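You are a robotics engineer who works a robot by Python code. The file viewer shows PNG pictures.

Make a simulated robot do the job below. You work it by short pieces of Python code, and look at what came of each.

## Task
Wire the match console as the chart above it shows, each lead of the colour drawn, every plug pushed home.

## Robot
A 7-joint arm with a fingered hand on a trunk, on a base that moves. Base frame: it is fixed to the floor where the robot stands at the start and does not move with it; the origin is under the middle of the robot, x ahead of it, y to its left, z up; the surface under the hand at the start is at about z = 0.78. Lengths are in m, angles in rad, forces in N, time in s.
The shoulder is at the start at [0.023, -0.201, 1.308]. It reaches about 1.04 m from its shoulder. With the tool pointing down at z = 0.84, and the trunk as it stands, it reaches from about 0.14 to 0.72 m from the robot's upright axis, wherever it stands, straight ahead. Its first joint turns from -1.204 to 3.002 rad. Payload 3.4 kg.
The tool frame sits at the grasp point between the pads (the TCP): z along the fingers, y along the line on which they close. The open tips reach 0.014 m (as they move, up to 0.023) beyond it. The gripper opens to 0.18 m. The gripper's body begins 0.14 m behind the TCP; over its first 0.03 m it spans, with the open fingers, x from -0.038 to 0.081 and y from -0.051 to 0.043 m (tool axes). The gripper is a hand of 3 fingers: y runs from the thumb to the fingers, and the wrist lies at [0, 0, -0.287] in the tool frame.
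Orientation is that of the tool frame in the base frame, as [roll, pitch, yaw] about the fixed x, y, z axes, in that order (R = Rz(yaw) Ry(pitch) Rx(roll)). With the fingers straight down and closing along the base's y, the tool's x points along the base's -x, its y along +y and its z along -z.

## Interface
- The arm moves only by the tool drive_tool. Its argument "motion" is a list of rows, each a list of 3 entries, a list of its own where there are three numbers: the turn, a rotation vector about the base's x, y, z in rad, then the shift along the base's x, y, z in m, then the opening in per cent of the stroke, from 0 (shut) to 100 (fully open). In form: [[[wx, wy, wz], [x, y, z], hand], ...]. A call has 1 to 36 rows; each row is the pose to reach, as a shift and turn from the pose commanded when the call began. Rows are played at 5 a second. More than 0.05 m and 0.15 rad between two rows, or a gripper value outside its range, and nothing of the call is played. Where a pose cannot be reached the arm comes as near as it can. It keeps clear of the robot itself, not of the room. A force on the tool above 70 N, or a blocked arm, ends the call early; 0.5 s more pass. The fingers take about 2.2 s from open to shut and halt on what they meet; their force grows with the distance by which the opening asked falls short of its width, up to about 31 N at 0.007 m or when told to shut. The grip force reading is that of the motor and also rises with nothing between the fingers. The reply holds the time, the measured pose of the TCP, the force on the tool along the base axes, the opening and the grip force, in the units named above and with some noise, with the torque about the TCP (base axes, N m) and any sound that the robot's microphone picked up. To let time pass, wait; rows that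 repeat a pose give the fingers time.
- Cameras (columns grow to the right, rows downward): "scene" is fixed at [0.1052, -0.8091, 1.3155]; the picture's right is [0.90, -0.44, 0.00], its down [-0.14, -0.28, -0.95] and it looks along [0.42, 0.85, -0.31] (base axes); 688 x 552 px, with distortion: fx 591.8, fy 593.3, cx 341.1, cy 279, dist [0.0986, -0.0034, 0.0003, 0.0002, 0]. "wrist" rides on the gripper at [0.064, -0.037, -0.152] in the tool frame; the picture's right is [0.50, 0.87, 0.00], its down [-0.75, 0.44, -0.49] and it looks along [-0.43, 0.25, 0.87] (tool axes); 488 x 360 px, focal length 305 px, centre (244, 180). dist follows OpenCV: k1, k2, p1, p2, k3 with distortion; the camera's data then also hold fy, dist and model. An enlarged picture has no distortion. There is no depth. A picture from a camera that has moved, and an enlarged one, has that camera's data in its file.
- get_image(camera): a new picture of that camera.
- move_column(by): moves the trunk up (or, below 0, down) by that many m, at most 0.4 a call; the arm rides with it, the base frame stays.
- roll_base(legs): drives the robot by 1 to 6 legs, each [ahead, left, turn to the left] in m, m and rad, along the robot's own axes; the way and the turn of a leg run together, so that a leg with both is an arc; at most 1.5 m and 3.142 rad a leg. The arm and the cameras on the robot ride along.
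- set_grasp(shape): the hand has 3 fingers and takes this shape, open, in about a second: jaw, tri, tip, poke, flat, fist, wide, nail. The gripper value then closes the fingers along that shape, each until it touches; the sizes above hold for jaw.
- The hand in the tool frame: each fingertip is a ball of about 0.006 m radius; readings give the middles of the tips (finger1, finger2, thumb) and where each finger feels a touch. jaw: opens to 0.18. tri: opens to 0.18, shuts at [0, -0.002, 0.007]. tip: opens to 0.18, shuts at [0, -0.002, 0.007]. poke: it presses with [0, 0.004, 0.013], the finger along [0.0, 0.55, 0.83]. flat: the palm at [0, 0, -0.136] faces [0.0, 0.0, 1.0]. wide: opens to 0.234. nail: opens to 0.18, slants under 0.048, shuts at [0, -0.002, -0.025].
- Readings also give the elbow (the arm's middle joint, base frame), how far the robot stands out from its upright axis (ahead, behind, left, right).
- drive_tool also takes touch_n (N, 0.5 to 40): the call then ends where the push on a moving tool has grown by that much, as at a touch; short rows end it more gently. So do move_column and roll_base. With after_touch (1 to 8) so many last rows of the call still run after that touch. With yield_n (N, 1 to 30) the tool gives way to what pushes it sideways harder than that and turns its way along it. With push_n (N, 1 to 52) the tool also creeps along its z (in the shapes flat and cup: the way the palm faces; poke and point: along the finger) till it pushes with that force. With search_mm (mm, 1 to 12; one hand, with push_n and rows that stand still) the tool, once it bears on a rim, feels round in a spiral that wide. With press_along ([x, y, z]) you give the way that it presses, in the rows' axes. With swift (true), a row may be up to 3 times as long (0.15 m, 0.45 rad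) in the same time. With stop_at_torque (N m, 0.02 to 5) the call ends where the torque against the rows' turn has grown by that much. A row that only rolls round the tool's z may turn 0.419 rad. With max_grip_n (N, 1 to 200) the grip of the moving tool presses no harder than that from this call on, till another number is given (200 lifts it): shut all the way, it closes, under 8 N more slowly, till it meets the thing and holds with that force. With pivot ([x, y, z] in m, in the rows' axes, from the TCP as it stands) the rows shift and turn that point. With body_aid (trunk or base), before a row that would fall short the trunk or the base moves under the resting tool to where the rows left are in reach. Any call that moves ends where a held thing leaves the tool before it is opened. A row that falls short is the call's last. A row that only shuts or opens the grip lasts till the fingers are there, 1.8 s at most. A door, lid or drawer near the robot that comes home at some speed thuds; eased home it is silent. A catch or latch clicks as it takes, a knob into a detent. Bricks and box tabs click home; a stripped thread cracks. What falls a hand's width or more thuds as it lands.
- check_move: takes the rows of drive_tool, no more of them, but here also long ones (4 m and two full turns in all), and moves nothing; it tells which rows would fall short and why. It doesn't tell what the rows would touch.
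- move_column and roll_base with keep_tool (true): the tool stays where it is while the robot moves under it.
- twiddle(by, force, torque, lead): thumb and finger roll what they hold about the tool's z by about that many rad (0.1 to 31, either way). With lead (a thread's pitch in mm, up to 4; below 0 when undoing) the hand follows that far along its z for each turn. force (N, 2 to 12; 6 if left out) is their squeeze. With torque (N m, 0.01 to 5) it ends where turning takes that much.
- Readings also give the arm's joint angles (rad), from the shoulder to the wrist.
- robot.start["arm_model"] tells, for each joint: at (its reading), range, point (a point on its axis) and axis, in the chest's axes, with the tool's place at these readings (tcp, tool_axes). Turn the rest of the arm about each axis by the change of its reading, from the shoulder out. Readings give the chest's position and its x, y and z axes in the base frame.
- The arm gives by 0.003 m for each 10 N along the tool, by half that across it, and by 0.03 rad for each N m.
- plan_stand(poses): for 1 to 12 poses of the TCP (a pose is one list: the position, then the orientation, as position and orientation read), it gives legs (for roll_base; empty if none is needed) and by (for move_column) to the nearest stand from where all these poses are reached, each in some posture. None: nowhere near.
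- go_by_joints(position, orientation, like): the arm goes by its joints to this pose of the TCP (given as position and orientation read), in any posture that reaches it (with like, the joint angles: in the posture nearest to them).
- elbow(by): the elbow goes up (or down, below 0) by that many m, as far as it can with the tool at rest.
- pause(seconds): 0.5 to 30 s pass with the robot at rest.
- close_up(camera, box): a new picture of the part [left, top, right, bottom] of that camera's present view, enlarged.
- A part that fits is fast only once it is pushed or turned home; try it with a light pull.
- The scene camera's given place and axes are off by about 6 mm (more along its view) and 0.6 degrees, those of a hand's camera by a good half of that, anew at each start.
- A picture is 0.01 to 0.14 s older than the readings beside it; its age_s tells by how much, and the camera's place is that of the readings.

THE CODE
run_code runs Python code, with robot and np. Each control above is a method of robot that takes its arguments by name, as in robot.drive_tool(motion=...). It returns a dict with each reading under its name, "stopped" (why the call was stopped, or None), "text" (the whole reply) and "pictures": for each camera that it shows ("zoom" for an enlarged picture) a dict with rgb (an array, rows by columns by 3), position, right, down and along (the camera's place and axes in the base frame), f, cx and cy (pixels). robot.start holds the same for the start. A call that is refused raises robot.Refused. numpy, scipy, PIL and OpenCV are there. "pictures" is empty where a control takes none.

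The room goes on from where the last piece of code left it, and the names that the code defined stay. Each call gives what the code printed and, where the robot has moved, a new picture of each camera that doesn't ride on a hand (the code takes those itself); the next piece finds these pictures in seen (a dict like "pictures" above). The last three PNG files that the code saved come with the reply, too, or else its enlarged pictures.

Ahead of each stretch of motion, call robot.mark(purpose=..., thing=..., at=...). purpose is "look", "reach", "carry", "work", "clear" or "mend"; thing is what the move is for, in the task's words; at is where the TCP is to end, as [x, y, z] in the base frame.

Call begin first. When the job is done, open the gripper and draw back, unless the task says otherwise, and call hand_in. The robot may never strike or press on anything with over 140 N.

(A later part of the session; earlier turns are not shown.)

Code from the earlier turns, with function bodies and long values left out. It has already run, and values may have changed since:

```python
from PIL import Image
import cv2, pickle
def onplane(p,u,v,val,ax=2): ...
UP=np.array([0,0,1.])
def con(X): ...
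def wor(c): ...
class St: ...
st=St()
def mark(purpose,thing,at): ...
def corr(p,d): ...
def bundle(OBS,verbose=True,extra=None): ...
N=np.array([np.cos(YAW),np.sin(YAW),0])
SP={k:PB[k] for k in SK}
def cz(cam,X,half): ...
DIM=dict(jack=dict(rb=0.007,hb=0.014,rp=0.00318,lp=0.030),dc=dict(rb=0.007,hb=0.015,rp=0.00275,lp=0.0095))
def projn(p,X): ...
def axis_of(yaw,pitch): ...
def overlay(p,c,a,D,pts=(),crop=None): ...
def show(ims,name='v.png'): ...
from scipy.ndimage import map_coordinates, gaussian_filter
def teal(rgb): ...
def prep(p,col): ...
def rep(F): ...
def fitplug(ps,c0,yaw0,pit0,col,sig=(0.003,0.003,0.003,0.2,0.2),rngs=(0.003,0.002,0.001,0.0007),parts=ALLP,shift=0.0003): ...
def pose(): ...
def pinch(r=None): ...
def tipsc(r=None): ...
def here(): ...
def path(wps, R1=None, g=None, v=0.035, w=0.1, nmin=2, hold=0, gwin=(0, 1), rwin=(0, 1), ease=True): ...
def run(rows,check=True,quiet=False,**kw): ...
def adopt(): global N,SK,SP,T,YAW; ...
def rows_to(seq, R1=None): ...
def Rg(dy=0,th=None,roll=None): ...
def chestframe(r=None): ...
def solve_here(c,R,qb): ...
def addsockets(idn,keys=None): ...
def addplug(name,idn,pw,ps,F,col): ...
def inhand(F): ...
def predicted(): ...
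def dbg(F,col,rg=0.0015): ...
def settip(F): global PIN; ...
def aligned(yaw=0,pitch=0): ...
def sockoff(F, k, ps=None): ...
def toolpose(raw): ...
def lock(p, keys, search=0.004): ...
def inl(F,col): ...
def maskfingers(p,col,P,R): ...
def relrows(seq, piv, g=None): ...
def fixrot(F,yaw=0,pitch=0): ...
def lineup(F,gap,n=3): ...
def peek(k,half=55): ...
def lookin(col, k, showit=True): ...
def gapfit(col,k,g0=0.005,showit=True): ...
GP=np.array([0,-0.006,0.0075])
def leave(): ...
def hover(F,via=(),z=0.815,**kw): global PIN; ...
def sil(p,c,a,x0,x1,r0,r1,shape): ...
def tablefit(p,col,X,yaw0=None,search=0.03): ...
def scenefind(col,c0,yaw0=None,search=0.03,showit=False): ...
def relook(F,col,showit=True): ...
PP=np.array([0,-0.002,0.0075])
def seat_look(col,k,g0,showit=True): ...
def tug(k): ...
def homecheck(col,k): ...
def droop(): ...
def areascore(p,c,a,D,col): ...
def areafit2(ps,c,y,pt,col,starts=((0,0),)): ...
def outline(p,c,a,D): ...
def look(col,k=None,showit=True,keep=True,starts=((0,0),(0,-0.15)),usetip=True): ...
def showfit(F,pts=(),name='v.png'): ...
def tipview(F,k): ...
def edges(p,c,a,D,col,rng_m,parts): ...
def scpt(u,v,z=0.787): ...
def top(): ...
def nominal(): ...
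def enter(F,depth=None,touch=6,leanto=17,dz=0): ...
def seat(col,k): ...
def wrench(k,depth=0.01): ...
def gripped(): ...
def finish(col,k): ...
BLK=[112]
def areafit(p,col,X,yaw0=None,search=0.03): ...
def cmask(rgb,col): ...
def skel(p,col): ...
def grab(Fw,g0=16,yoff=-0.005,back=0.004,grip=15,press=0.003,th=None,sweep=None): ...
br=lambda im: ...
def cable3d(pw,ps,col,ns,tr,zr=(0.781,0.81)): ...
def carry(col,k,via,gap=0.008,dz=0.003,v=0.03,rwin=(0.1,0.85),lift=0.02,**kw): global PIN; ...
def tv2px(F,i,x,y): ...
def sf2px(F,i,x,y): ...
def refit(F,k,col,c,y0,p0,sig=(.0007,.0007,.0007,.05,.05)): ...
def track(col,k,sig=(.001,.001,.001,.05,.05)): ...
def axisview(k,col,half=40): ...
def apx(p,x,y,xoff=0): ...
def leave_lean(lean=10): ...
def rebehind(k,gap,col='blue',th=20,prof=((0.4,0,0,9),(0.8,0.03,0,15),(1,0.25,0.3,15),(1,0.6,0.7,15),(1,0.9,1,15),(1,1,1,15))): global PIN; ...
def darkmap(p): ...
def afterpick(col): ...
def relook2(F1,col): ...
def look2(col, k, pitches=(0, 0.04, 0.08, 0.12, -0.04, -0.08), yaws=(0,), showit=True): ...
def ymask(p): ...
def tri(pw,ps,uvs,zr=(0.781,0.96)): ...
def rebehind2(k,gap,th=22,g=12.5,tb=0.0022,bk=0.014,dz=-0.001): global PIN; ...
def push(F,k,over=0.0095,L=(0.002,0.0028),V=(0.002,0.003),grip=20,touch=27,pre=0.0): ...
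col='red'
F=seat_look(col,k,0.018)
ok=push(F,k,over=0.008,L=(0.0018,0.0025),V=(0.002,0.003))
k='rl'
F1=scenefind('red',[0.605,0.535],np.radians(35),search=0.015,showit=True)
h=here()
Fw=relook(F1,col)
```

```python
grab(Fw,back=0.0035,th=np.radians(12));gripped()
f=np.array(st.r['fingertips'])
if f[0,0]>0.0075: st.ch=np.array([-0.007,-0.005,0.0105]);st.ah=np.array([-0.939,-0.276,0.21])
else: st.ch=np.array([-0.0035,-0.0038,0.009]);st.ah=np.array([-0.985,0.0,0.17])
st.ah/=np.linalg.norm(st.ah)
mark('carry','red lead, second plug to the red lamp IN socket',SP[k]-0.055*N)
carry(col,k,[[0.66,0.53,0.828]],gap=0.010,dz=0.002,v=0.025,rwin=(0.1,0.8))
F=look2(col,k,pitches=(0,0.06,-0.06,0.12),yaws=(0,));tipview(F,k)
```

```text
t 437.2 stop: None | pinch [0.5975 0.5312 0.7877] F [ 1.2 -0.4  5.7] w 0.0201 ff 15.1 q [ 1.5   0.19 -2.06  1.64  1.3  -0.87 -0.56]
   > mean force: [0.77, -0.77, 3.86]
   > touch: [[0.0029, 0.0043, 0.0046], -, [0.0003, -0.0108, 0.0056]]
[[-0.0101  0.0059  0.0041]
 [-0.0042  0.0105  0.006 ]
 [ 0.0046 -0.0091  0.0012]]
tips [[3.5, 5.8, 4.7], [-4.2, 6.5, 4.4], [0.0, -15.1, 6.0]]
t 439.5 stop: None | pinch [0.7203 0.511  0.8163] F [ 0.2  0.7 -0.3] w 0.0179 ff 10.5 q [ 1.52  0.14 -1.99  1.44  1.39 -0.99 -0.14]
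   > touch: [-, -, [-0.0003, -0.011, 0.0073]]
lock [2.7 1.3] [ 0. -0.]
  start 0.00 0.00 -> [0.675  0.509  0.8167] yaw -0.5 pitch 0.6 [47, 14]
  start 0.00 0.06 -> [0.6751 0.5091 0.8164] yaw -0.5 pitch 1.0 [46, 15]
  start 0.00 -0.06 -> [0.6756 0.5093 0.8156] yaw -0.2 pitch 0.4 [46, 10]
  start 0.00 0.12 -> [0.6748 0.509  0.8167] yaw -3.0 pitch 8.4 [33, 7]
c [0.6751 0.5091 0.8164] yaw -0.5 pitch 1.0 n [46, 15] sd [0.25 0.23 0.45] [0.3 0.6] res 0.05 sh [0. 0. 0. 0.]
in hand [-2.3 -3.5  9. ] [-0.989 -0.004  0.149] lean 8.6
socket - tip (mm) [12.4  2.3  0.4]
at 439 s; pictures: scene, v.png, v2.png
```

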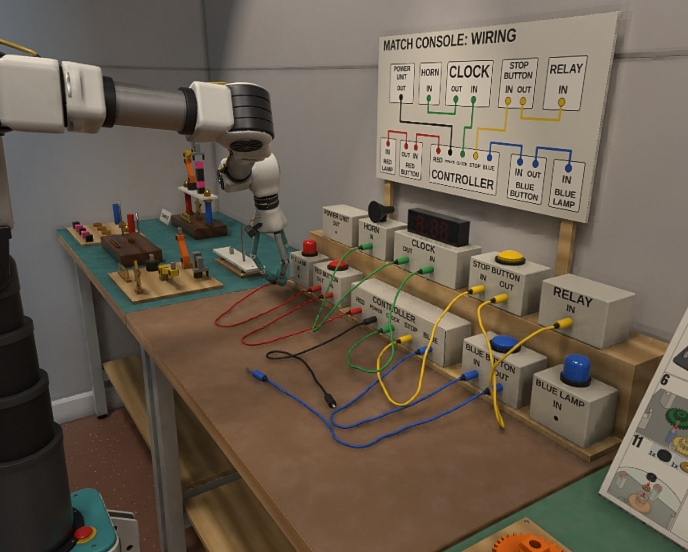

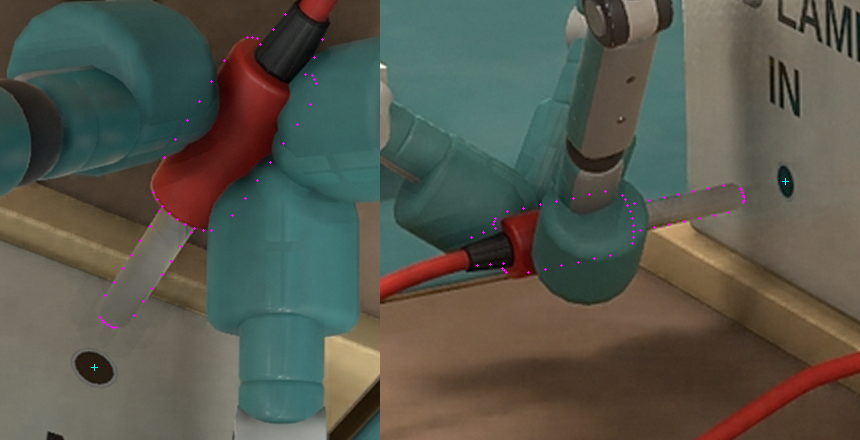

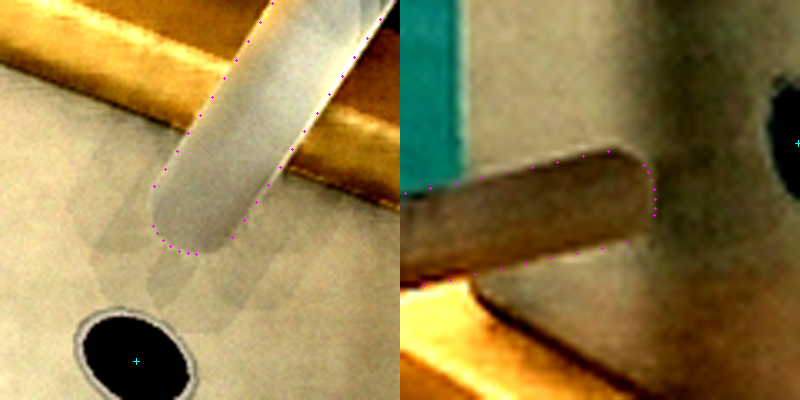

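```python
mark('work','red lead plug into the red lamp IN socket',SP[k]-0.036*N)
F['d'][1]-=0.0002
r=enter(F,dz=-0.0001,leanto=16);wrench(k);Fi=lookin(col,k)
```

```text
t 441.9 stop: None | pinch [0.7446 0.5144 0.8229] F [-4.  -1.   0.1] w 0.0187 ff 15.4 q [ 1.52  0.13 -2.04  1.44  1.26 -0.94 -0.06]
   > touch: [[0.0027, 0.0049, 0.0054], [-0.002, 0.0048, 0.0081], [-0.001, -0.0095, 0.0064]]
F [-4.  -1.   0.1] M at socket [-0.003  0.032  0.021]
c [0.7014 0.5109 0.8174] yaw 0.1 pitch -0.0 n [3, 2] sd [0.54 0.46 0.48] [1.7 1.7] res 0.03 sh [-0.2  0.7 -0.1  0. ]
gap to face 16.1 mm in hand [-2.5 -5.4 11.7] lean 15.7
at 442 s; pictures: scene, v.png
```

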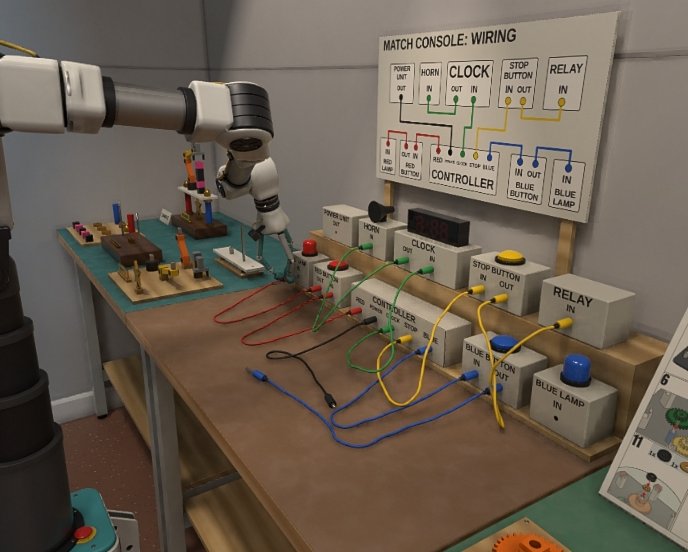

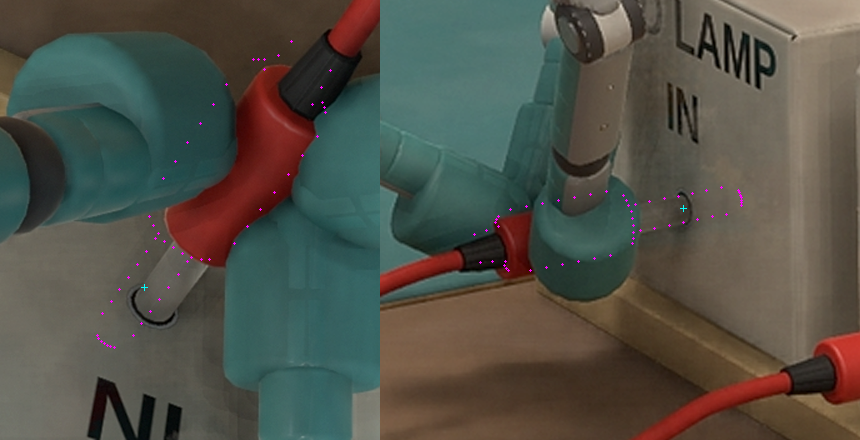

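```python
def seat_look(col,k,g0,showit=True,off=(0,0,0)):
    D=DIM['dc' if col=='black' else 'jack'];raw=robot.get_image(camera='wrist')['pictures']['wrist'];P,R=toolpose(raw)
    c=SP[k]-N*(D['hb']+g0);pw=cz('wrist',c+0.005*N,50);ps=cz('scene',c+0.005*N,46);pw0=pw['position'].copy();best=None
    for q in (pw,ps): maskfingers(q,col,P,R)
    pw['position']=pw['position']+wor(off)
    for dg,dt in ((0,0),(0.003,0),(-0.003,0),(0,0.002),(0,-0.002)):
        F=fitplug([pw,ps],c+wor([dg,dt,0]),0,0,col,sig=(.004,.001,.001,.04,.04),shift=np.array([.001,.001,.0002,.0002]),rngs=(0.002,0.0015,0.001,0.0007),parts=('body','front','rear'))
        F['inl']=[len(edges(p,F['c'],F['a'],D,col,0.0005,('body','front','rear'))) for p in F['ps']]
        if best is None or sum(F['inl'])>sum(best['inl']): best=F
    F=best;rep(F);F['P'],F['R']=P+F['ps'][0]['position']-pw0,R;F['gap']=(SP[k]-F['c'])@N-D['hb']
    F['off']=con(F['c']-F['a']*(D['hb']+0.004)-(F['P']+R@PP));print('gap %.1f'%(F['gap']*1000),F['inl'],'sleeve - tips (mm)',(F['off']*1000).round(1))
    if showit: showfit(F,[SP[k]])
    return F
rebehind2(k,0.0165,g=14,tb=0.004,bk=0.016,dz=-0.0015);F=seat_look(col,k,0.0165,off=(0.0003,-0.0028,0))
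```

```text
t 444.5 stop: None | pinch [0.6735 0.5145 0.8157] F [ 0.9  0.6 -1.2] w 0.0238 ff 0.0 q [ 1.53  0.09 -2.11  1.56  1.05 -1.04  0.18]
c [0.6997 0.5106 0.8167] yaw 0.6 pitch 1.1 n [30, 20] sd [0.49 0.7  0.35] [0.5 0.7] res 0.03 sh [ 0.8 -0.9  0.  -0.1]
gap 17.8 [30, 20] sleeve - tips (mm) [ 9.  -1.3  0.9]
at 445 s; pictures: scene, v.png
```

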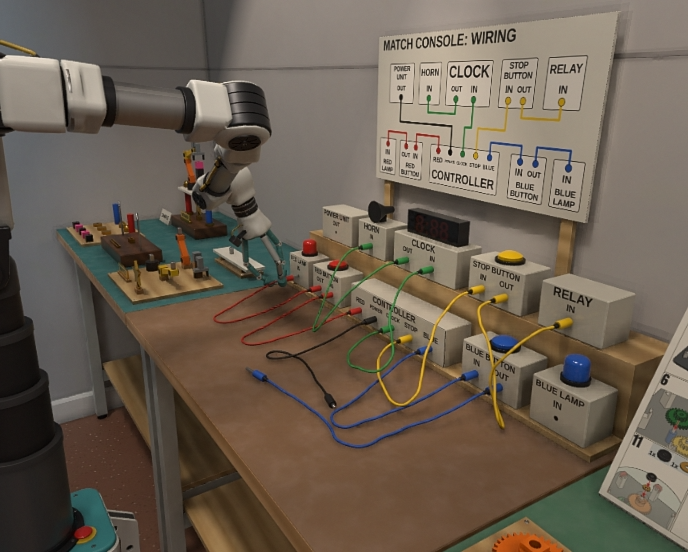

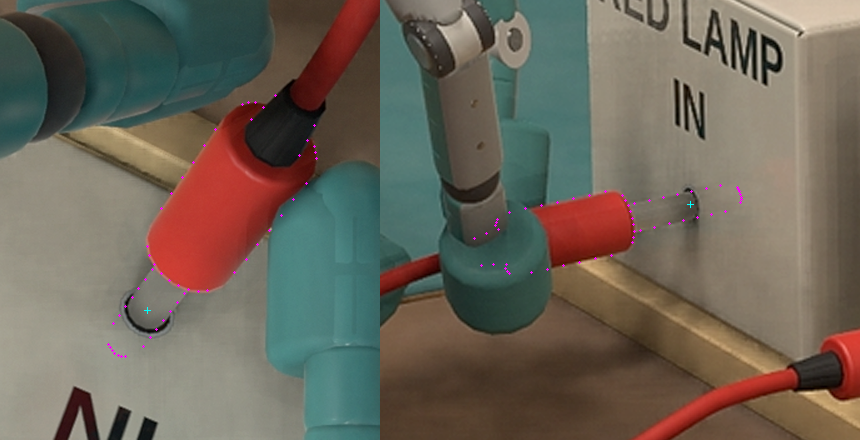

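```python
F['off'][2]-=0.0012
ok=push(F,k,over=0.008,L=(0.0012,0.0016),V=(0.002,0.003));print(ok);homecheck(col,k);axisview(k,col)
if ok:
    finish(col,k);top()
```

```text
t 447.7 stop: None | pinch [0.6982 0.5159 0.8154] F [-19.   -4.3  -1. ] w 0.0109 ff 20.6 q [ 1.52  0.05 -2.1   1.44  1.14 -1.02  0.08]
   > touch: [-, -, [-0.0013, -0.007, 0.0056]]
   > heard: snap
[-34.5067  -3.3521  -1.1619]
F [-19.   -4.3  -1. ] M at socket [-0.014 -0.04   0.218]
True
rl gap -0.3 +- 0.3 22
t 448.8 stop: None | pinch [0.6967 0.5134 0.8157] F [-1.9  1.4 -0.2] w 0.0108 ff 20.1 q [ 1.53  0.07 -2.11  1.48  1.1  -1.02  0.11]
   > touch: [-, -, [-0.0003, -0.0054, 0.0057]]
F [-1.9  1.4 -0.2] M at socket [ 0.013 -0.013 -0.117]
t 450.2 stop: None | pinch [0.6911 0.5122 0.8232] F [-0.6 -0.2 -0.5] w 0.0321 ff 0.0 q [ 1.54  0.08 -2.1   1.51  1.09 -1.04  0.13]
rl gap -0.7 +- 0.3 21
at 450 s; pictures: scene, v.png, top.png
```

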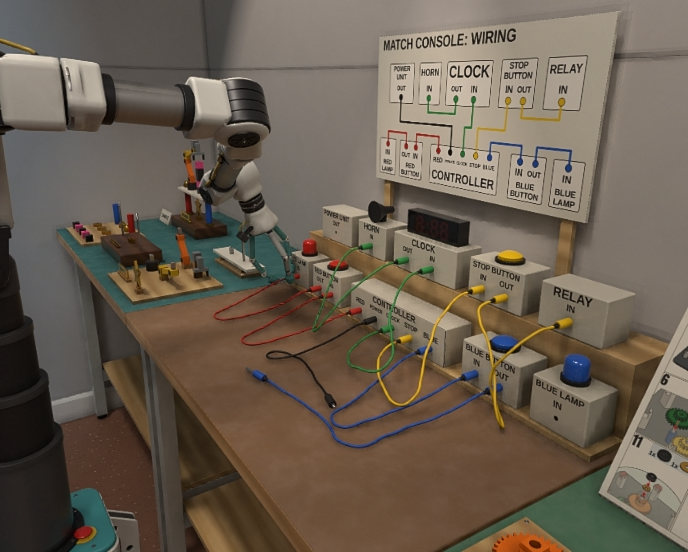

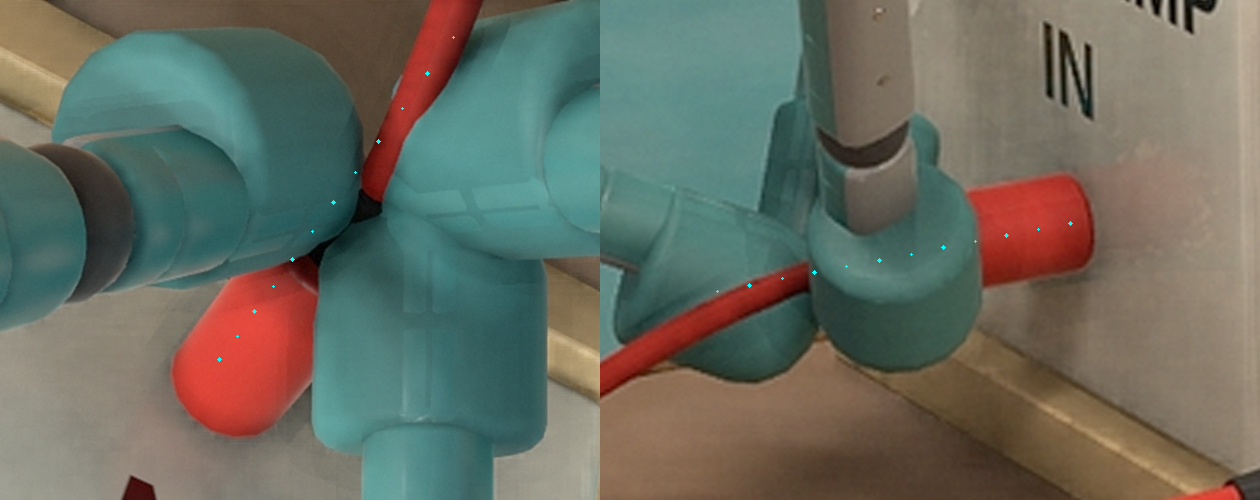

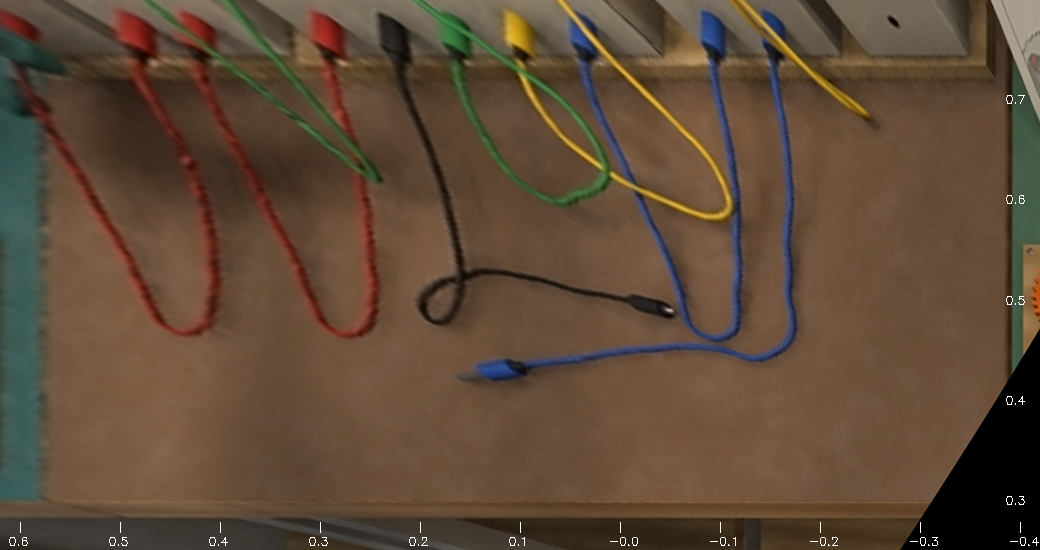

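```python
col='black';k='pow';BLK[0]=100
X=wor([0.494,-0.028,0.787]);ps=cz('scene',X,46);Image.fromarray(br(ps['rgb'])).save('z.png')
F1=scenefind('black',[0.494,-0.028],np.radians(-105),search=0.012,showit=True);print(con(F1['c']),np.degrees(F1['yaw']))
q0=np.array(st.r['joint angles']);PIN=GP.copy()
for c,y in (([0.6,0.35,0.98],-20),([0.52,0.15,0.97],-60),([0.495,0.0,0.88],-100),(con(F1['c']),-105),([0.47,0.12,1.05],-50),([0.56,0.33,1.03],0),([0.775,0.438,0.9424],12)):
    q,e,el=solve_here(np.array(c),Rg(np.radians(y),np.radians(12)),q0);print(np.round(c,2),y,q.round(2),'%.4f'%e,el.round(2));q0=q
```

```text
c [ 0.4929 -0.0352  0.787 ] yaw -105.7 pitch 0.3 n [42] sd [0.34 0.49 0.19] [0.9 0.7] res 0.04 sh [-0. -0.]
  area score 0.41 inl [41] edge-area (mm) [ 0.7 -0.5 -0. ] -0.7 deg
[ 0.4929 -0.0352  0.787 ] -105.66644230361466
[0.6  0.35 0.98] -20 [ 1.84  0.62 -1.97  2.1   1.38 -1.19  0.32] 0.0000 [0.39 0.02 1.36]
[0.52 0.15 0.97] -60 [ 1.88  1.09 -2.06  2.37  1.26 -1.37  0.82] 0.0000 [ 0.27 -0.11  1.34]
[0.5  0.   0.88] -100 [ 1.74  1.28 -2.16  2.19  1.14 -1.33  1.2 ] 0.0000 [ 0.21 -0.15  1.3 ]
[ 0.49 -0.04  0.79] -105 [ 1.57  1.23 -2.23  2.02  1.03 -1.13  1.28] 0.0000 [ 0.22 -0.14  1.27]
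[0.47 0.12 1.05] -50 [ 0.87  1.12 -0.64  2.46  1.37 -1.96  0.45] 0.0152 [ 0.23 -0.13  1.19]
[0.56 0.33 1.03] 0 [ 1.08  0.65 -0.95  2.23  1.21 -1.88 -0.2 ] 0.0000 [0.36 0.   1.15]
[0.78 0.44 0.94] 12 [ 1.26  0.19 -1.18  1.21  1.1  -1.5  -0.84] 0.0000 [0.43 0.17 1.18]
at 450 s; pictures: z.png, v.png
```

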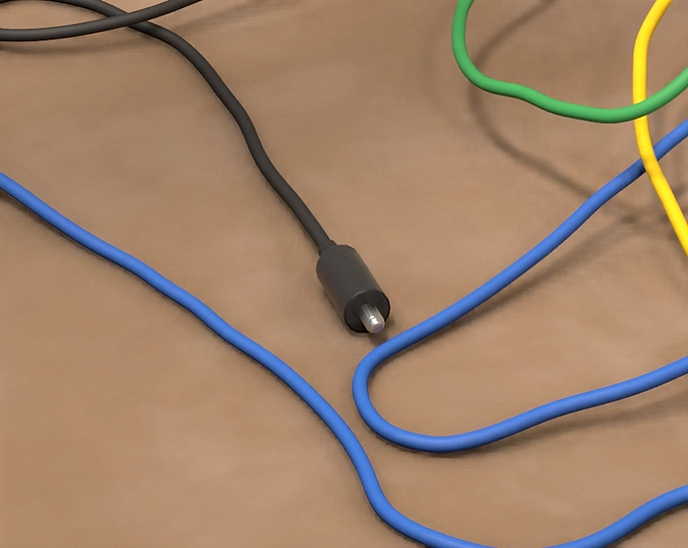

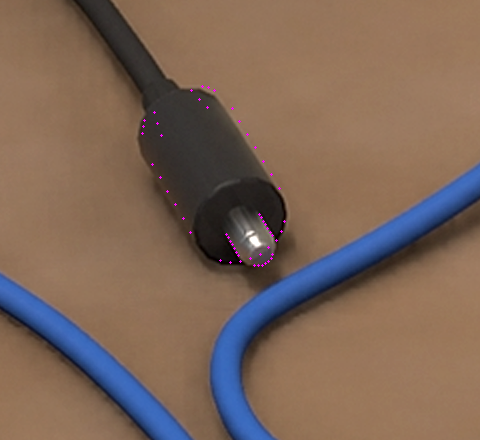

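```python
mark('reach','black lead, second plug',F1['c'])
PIN=GP.copy();h=here();c=con(F1['c']);y=F1['yaw'];G=c-0.007*np.array([np.cos(y),np.sin(y),0])
rows=path([h+[-0.02,0,0.035],[0.60,0.42,0.93],[0.53,0.18,0.945],[0.497,0.01,0.885],[G[0],G[1],0.835],[G[0],G[1],0.815]],Rg(y,np.radians(12)),g=17,rwin=(0.12,0.8))
print(len(rows));run(rows)
Fw=relook(F1,col)
pw=cz('wrist',Fw['c'],80);ps=cz('scene',Fw['c'],46);show([br(pw['rgb']),br(ps['rgb'])],'v2.png')
```

```text
28
t 456.3 stop: None | pinch [ 0.4938 -0.029   0.8133] F [ 0.3 -0.6  0.1] w 0.0314 ff 0.1 q [ 1.58  1.26 -2.13  2.08  1.06 -1.25  1.28]
c [ 0.4943 -0.0363  0.787 ] yaw -103.7 pitch -0.8 n [54] sd [0.08 0.23 0.2 ] [0.3 0.7] res 0.02 sh [-0.  0.]
  area score 0.85 inl [55] edge-area (mm) [ 0.1  0.2 -0. ] 0.2 deg
wrist - scene (mm) [ 1.5 -1.1 -0. ]
at 456 s; pictures: scene, v.png, v2.png
```

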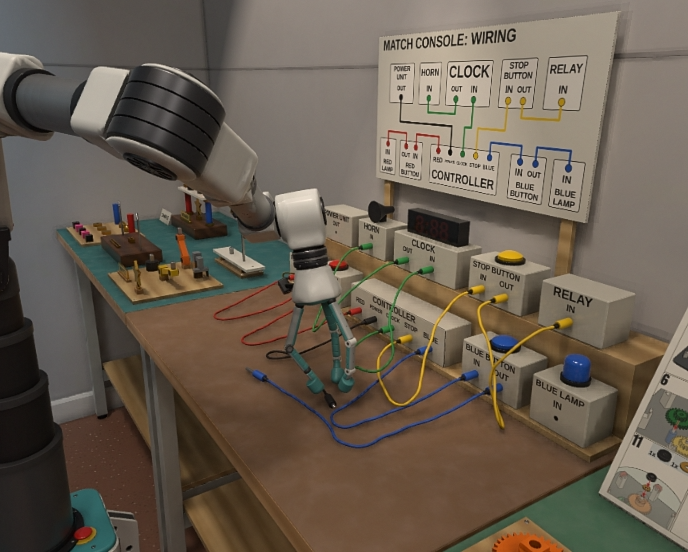

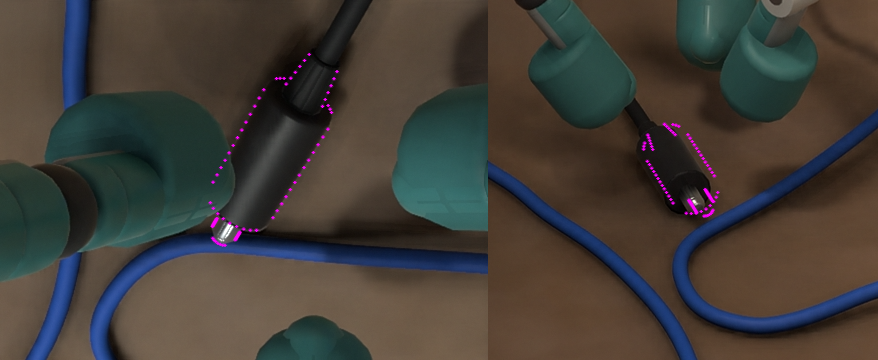

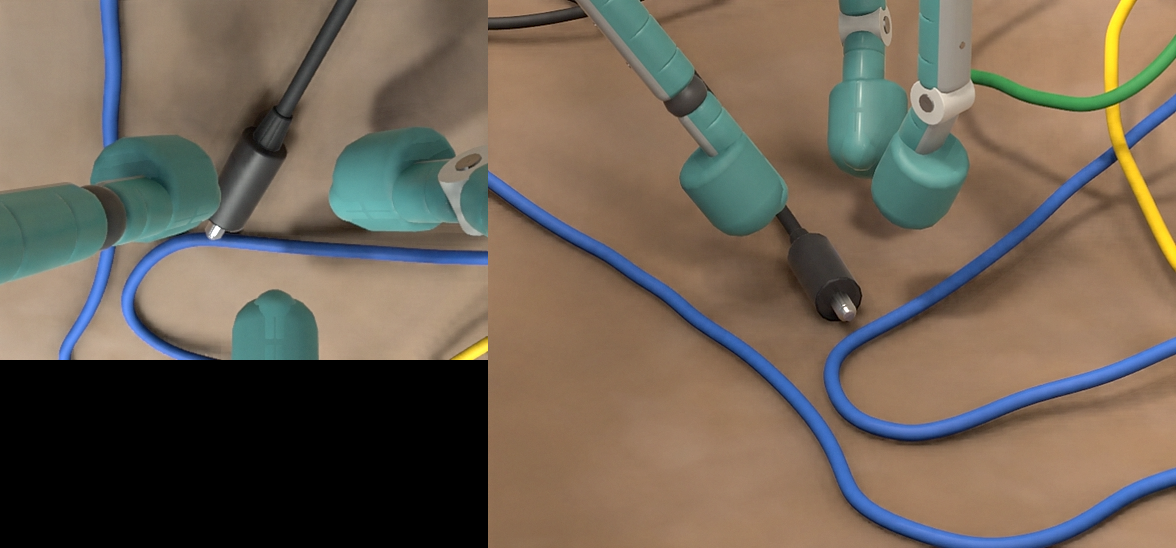

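```python
a=Fw['a'];l=np.cross(UP,a)
im=ps['rgb'].astype(float);m=((im[...,2]>im[...,0]+25)&(im[...,2]>im[...,1]+15)).astype(np.uint8);dt=cv2.distanceTransform(m,cv2.DIST_L2,5)
for uv in ((214,241),(245,242),(270,244),(300,247),(330,250),(400,255),(112,60),(108,130),(104,265)):
    zs=np.arange(0.781,0.80,0.0005);Xs=np.array([onplane(pw,uv[0]+.5,uv[1]+.5,z) for z in zs]);U=projn(ps,Xs);d=map_coordinates(dt,[U[:,1],U[:,0]],order=1);i=d.argmax();X=Xs[i]-Fw['c']
    print(uv,'a %.1f l %.1f h %.1f'%(X@a*1000,X@l*1000,(zs[i]-0.78)*1000),'%.1f'%d[i])
for g0,back in ((14.5,0.007),(13,0.007),(13,0.008)):
    r0=0.0062+g0*0.00092;print(g0,back,'front finger a %.1f l %.1f'%((r0*0.866*0.98-back)*1000,(r0*0.5+0.0045)*1000))
```

```text
(214, 241) a 26.9 l 2.4 h 4.0 6.4
(245, 242) a 22.7 l 11.1 h 4.0 6.6
(270, 244) a 19.5 l 18.2 h 4.5 6.6
(300, 247) a 15.8 l 26.9 h 5.0 6.6
(330, 250) a 11.8 l 35.4 h 6.0 5.9
(400, 255) a 1.4 l 54.1 h 9.0 6.5
(112, 60) a -13.6 l -44.3 h 1.0 6.3
(108, 130) a 6.5 l -38.9 h 1.0 6.3
(104, 265) a 55.3 l -24.7 h 1.0 4.0
14.5 0.007 front finger a 9.6 l 14.3
13 0.007 front finger a 8.4 l 13.6
13 0.008 front finger a 7.4 l 13.6
at 456 s; pictures: none, as the robot has not moved
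```

```python
grab(Fw,g0=13.8,yoff=-0.0045,back=0.007,th=np.radians(12));print(np.array(st.r['fingertips'])*1000)
pw=cz('wrist',Fw['c'],60);ps=cz('scene',Fw['c'],46);show([br(pw['rgb']),br(ps['rgb'])],'v2.png')
```

```text
t 459.1 stop: None | pinch [ 0.494  -0.0269  0.786 ] F [1.  1.6 4.9] w 0.0197 ff 15.0 q [ 1.52  1.23 -2.14  2.05  1.01 -1.19  1.29]
   > mean force: [0.31, 0.95, 4.35]
   > touch: [[0.006, 0.0032, 0.0049], [-0.0035, 0.003, 0.0092], [0.0011, -0.0111, 0.007]]
[[ 0.013   0.0153  0.0014]
 [ 0.0094  0.0032  0.0048]
 [-0.0081  0.0123 -0.0011]]
[[  8.5   5.7   4.7]
 [ -4.5   5.6   4. ]
 [  0.7 -14.2   6.5]]
at 459 s; pictures: scene, v2.png
```

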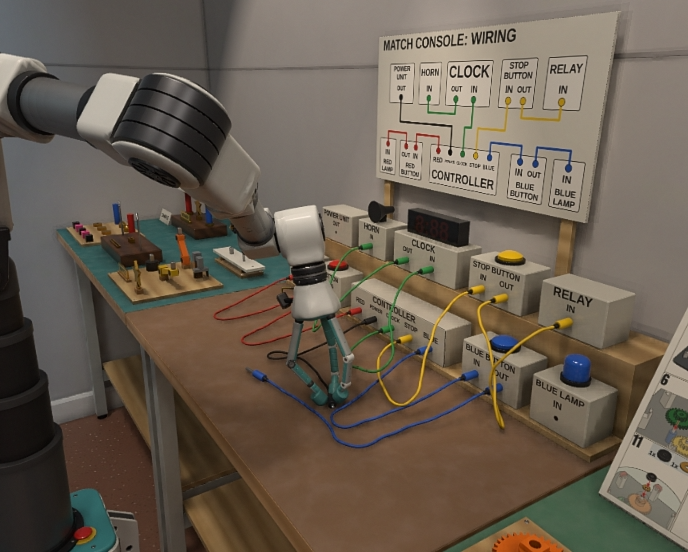

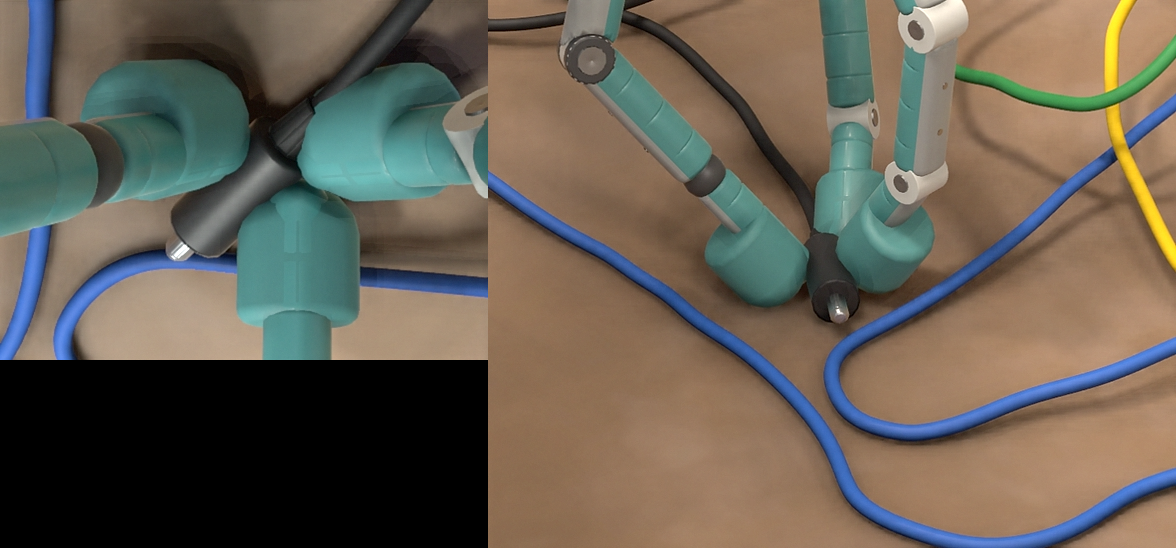

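```python
mark('carry','black lead, second plug to the power unit OUT socket',SP[k]-0.04*N)
st.ch=np.array([-0.0095,-0.006,0.0105]);st.ah=np.array([-0.966,-0.2,0.17]);st.ah/=np.linalg.norm(st.ah)
PIN=GP.copy();h=here()
rows=path([h+[0,0.002,0.03],[0.497,0.01,0.95],[0.51,0.08,1.09],[0.525,0.17,1.125]],Rg(np.radians(-25),np.radians(11)),v=0.028,rwin=(0.15,1.0))
run(rows)
p=robot.close_up(camera='scene',box=[220,150,480,400])['pictures']['zoom'];Image.fromarray(br(p['rgb'])).save('z.png')
w=robot.get_image(camera='wrist')['pictures']['wrist'];Image.fromarray(cv2.resize(br(w['rgb']),None,fx=2,fy=2,interpolation=cv2.INTER_CUBIC)).save('w.png')
```

```text
t 463.4 stop: None | pinch [0.5264 0.1674 1.1237] F [-0.3  0.3  0.5] w 0.0166 ff 10.6 q [ 2.07  1.12 -1.74  2.33  1.7  -1.52  0.08]
   > touch: [[0.004, 0.0037, 0.0059], [-0.0039, 0.0037, 0.008], [-0.0009, -0.0102, 0.0068]]
at 463 s; pictures: scene, z.png, w.png
```

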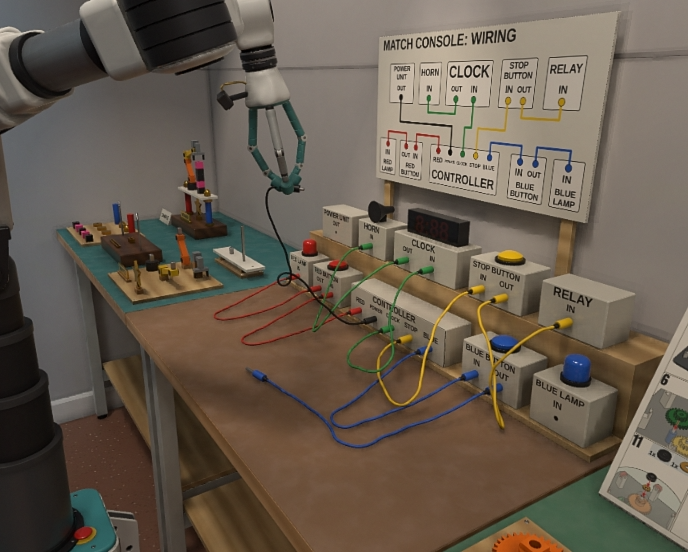

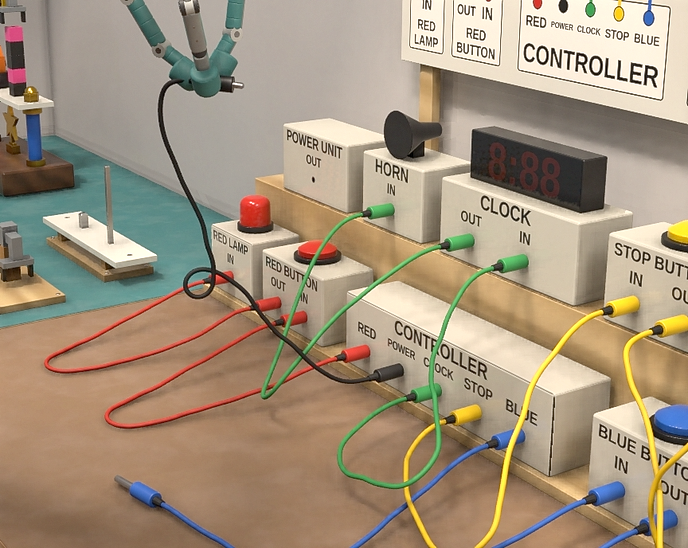

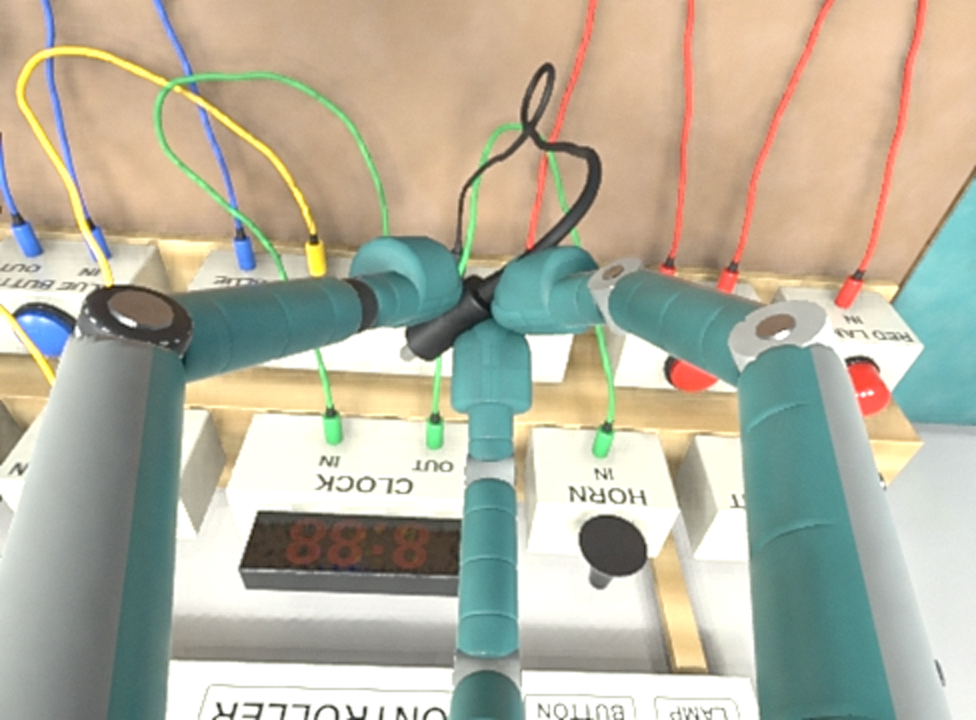

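```python
BLK[0]=80
F=look2(col,None,pitches=(0,0.08,-0.08),yaws=(0,-0.15))
```

```text
start 0.00 0.00 -> [0.5354 0.1629 1.1242] yaw -39.7 pitch 0.2 [31, 10]
  start 0.00 0.08 -> [0.5341 0.163  1.1239] yaw -36.0 pitch 4.9 [20, 13]
  start 0.00 -0.08 -> [0.5356 0.1631 1.1248] yaw -37.2 pitch -7.7 [49, 14]
  start -0.15 0.00 -> [0.5361 0.1635 1.1239] yaw -43.0 pitch 1.1 [29, 11]
  start -0.15 0.08 -> [0.5351 0.1638 1.1243] yaw -44.7 pitch 4.2 [26, 10]
  start -0.15 -0.08 -> [0.5358 0.1634 1.1246] yaw -39.0 pitch -6.6 [49, 13]
c [0.5356 0.1631 1.1248] yaw -37.2 pitch -7.7 n [49, 13] sd [0.51 0.68 0.49] [0.8 1. ] res 0.03 sh [-0.5  1.3 -0.1  0.2]
in hand [-8.6 -5.6 10.9] [-0.929 -0.228  0.291] lean 16.9
at 463 s; pictures: v.png
```

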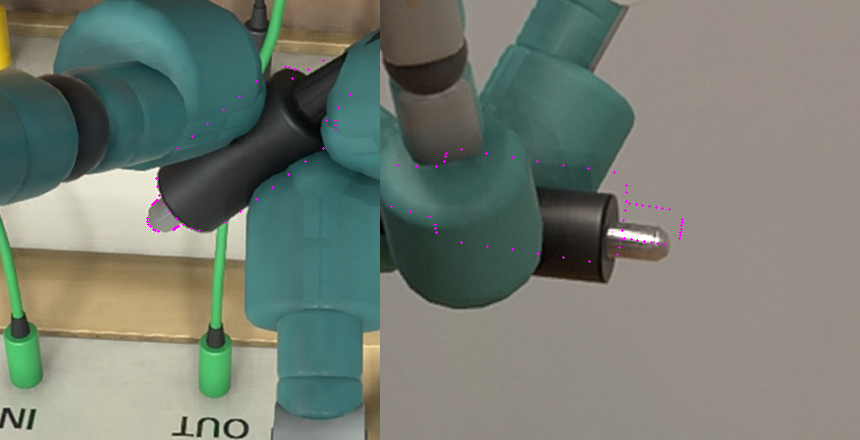

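```python
st.ch=np.array([-0.0088,-0.0056,0.011]);st.ah=np.array([-0.942,-0.23,0.24]);st.ah/=np.linalg.norm(st.ah)
carry(col,k,[[0.60,0.28,1.07],[0.68,0.395,0.995],[0.75,0.434,0.958]],gap=0.012,dz=0.002,v=0.026,lift=0,rwin=(0.05,0.7))
p=robot.close_up(camera='scene',box=[240,170,440,360])['pictures']['zoom'];Image.fromarray(br(p['rgb'])).save('z.png')
F=look2(col,k,pitches=(0,0.08,-0.08),yaws=(0,0.15));tipview(F,k)
```

```text
t 468.2 stop: None | pinch [0.7914 0.4423 0.9444] F [-0.5  0.1 -1.1] w 0.0166 ff 11.1 q [ 1.62  0.29 -1.81  1.41  1.47 -1.11 -0.61]
   > touch: [[0.0035, 0.0038, 0.0056], [-0.0044, 0.0025, 0.0082], [-0.001, -0.0106, 0.0073]]
lock [2.4 1.2] [0. 0.]
  start 0.00 0.00 -> [0.7675 0.4404 0.943 ] yaw 1.5 pitch -3.0 [37, 6]
  start 0.00 0.08 -> [0.7672 0.4402 0.9442] yaw -3.4 pitch 3.4 [9, 12]
  start 0.00 -0.08 -> [0.7677 0.4406 0.9429] yaw 1.2 pitch -3.6 [38, 6]
  start 0.15 0.00 -> [0.7675 0.4392 0.9434] yaw 8.8 pitch -4.5 [33, 1]
  start 0.15 0.08 -> [0.7672 0.4415 0.9429] yaw 9.7 pitch 4.4 [28, 1]
  start 0.15 -0.08 -> [0.7684 0.4394 0.9426] yaw 10.2 pitch -5.4 [38, 3]
c [0.7677 0.4406 0.9429] yaw 1.2 pitch -3.6 n [38, 7] sd [0.41 0.48 0.37] [0.8 0.8] res 0.04 sh [ 0. -0.  0. -0.]
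in hand [-8.6 -4.9 11.3] [-0.929 -0.218  0.299] lean 17.4
socket - tip (mm) [14.1  0.2  0.9]
at 468 s; pictures: scene, z.png, v.png, v2.png
```

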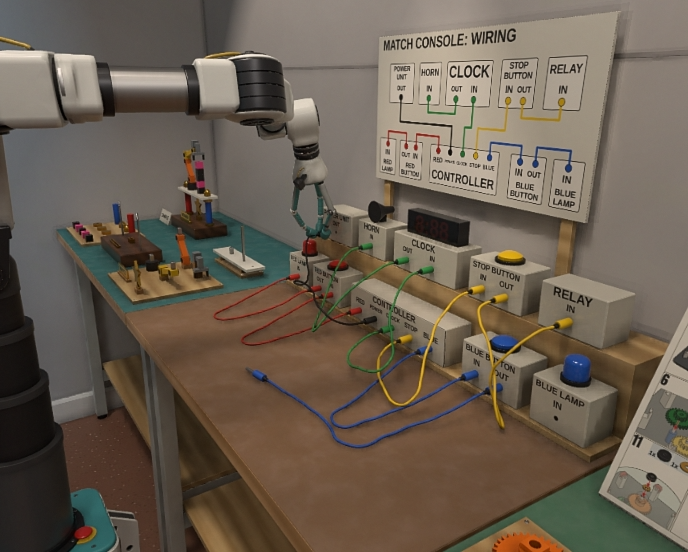

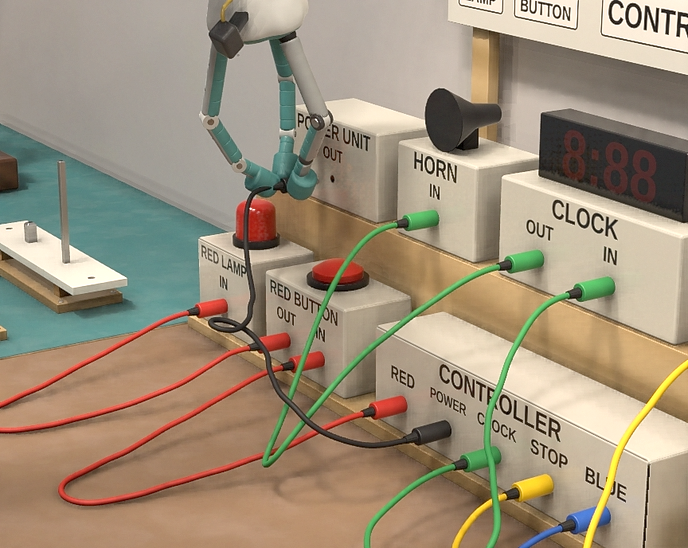

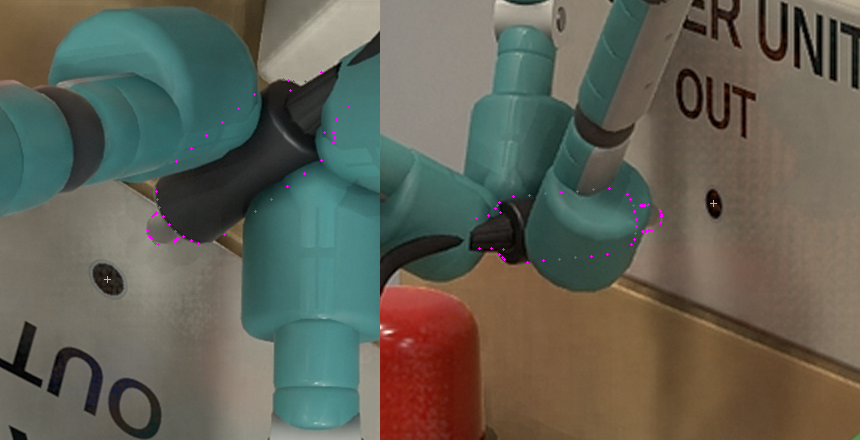

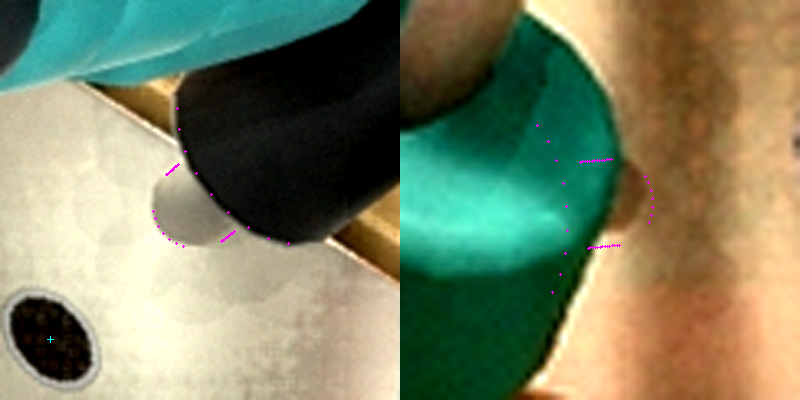

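```python
def bigview(F,k,s=2):
    ims=[]
    for p in F['ps']:
        kk=p['f']/((F['c']-p['position'])@p['along']);u,v=projn(p,F['c']+F['a']*0.004);h=int(0.032*kk);sc_=600/(2*h)
        x0,y0=max(int(u-h),0),max(int(v-h*0.8),0);sub=p['rgb'][y0:y0+int(1.6*h),x0:x0+2*h].astype(float)
        im=cv2.resize((np.clip(sub/np.percentile(sub,97),0,1)**0.55*255).astype('u1'),None,fx=sc_,fy=sc_,interpolation=cv2.INTER_CUBIC)
        for part,val in outline(p,F['c'],F['a'],F['D']).items():
            for uv in (projn(p,val[0])-[x0,y0])*sc_-0.5: cv2.circle(im,tuple(np.round(uv).astype(int)),1,(255,0,255),-1)
        cv2.drawMarker(im,tuple(np.round((projn(p,SP[k])-[x0,y0])*sc_-0.5).astype(int)),(0,255,255),cv2.MARKER_CROSS,7,1);ims.append(im)
    show(ims,'v.png')
G=refit(F,k,col,wor([0.7675,0.4405,0.9423]),0.01,-0.015,sig=(.0007,.0007,.0004,.04,.015));bigview(G,k)
```

```text
c [0.7678 0.4404 0.9423] yaw 1.6 pitch -1.3 n [32, 4] sd [0.33 0.37 0.34] [1.  0.8] res 0.05 sh [-0.  0. -0.  0.]
[34, 5] in hand [-8.6 -5.2 11.9] [-0.943 -0.207  0.263] socket - tip [13.9  0.3  0.6]
at 468 s; pictures: v.png
```

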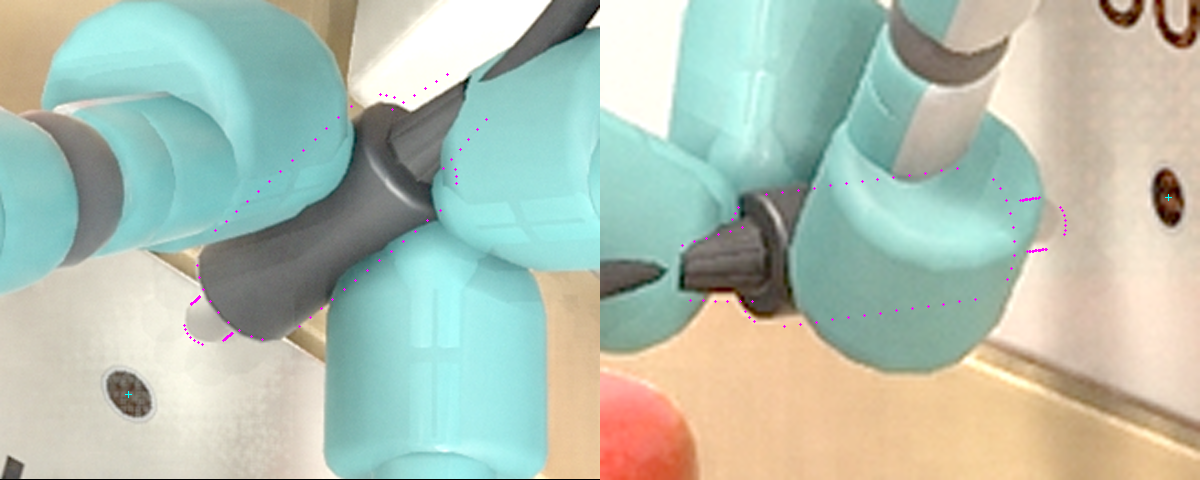

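```python
G=refit(F,k,col,wor([0.7677,0.4405,0.9426]),0.02,-0.038,sig=(.0005,.0005,.0003,.03,.008))
run(lineup(G,0.005,3),check=False)
G=track(col,k,sig=(.0007,.0007,.0005,.03,.015));bigview(G,k)
```

```text
c [0.7678 0.4404 0.9426] yaw 1.5 pitch -2.3 n [38, 3] sd [0.24 0.28 0.26] [0.7 0.4] res 0.03 sh [ 0.  0. -0.  0.]
[38, 3] in hand [-8.6 -5.1 11.6] [-0.937 -0.21   0.278] socket - tip [14.   0.3  0.7]
t 469.1 stop: None | pinch [0.7997 0.4428 0.9456] F [-0.5 -0.4 -0.7] w 0.0166 ff 10.5 q [ 1.62  0.29 -1.82  1.42  1.42 -1.09 -0.56]
   > touch: [[0.0042, 0.0037, 0.0054], [-0.0035, 0.0038, 0.0082], [-0.0005, -0.01, 0.007]]
lock [2.1121 1.5006] [0.0381 0.0659]
c [0.7764 0.4409 0.9433] yaw -0.2 pitch -0.3 n [40, 16] sd [0.24 0.31 0.22] [0.7 0.5] res 0.03 sh [ 0.1 -0.   0.1 -0. ]
[38, 16] in hand [-8.4 -5.3 11.1] [-0.935 -0.214  0.281] socket - tip [ 5.3  0.5 -0.9]
at 469 s; pictures: scene, v2.png, v.png
```

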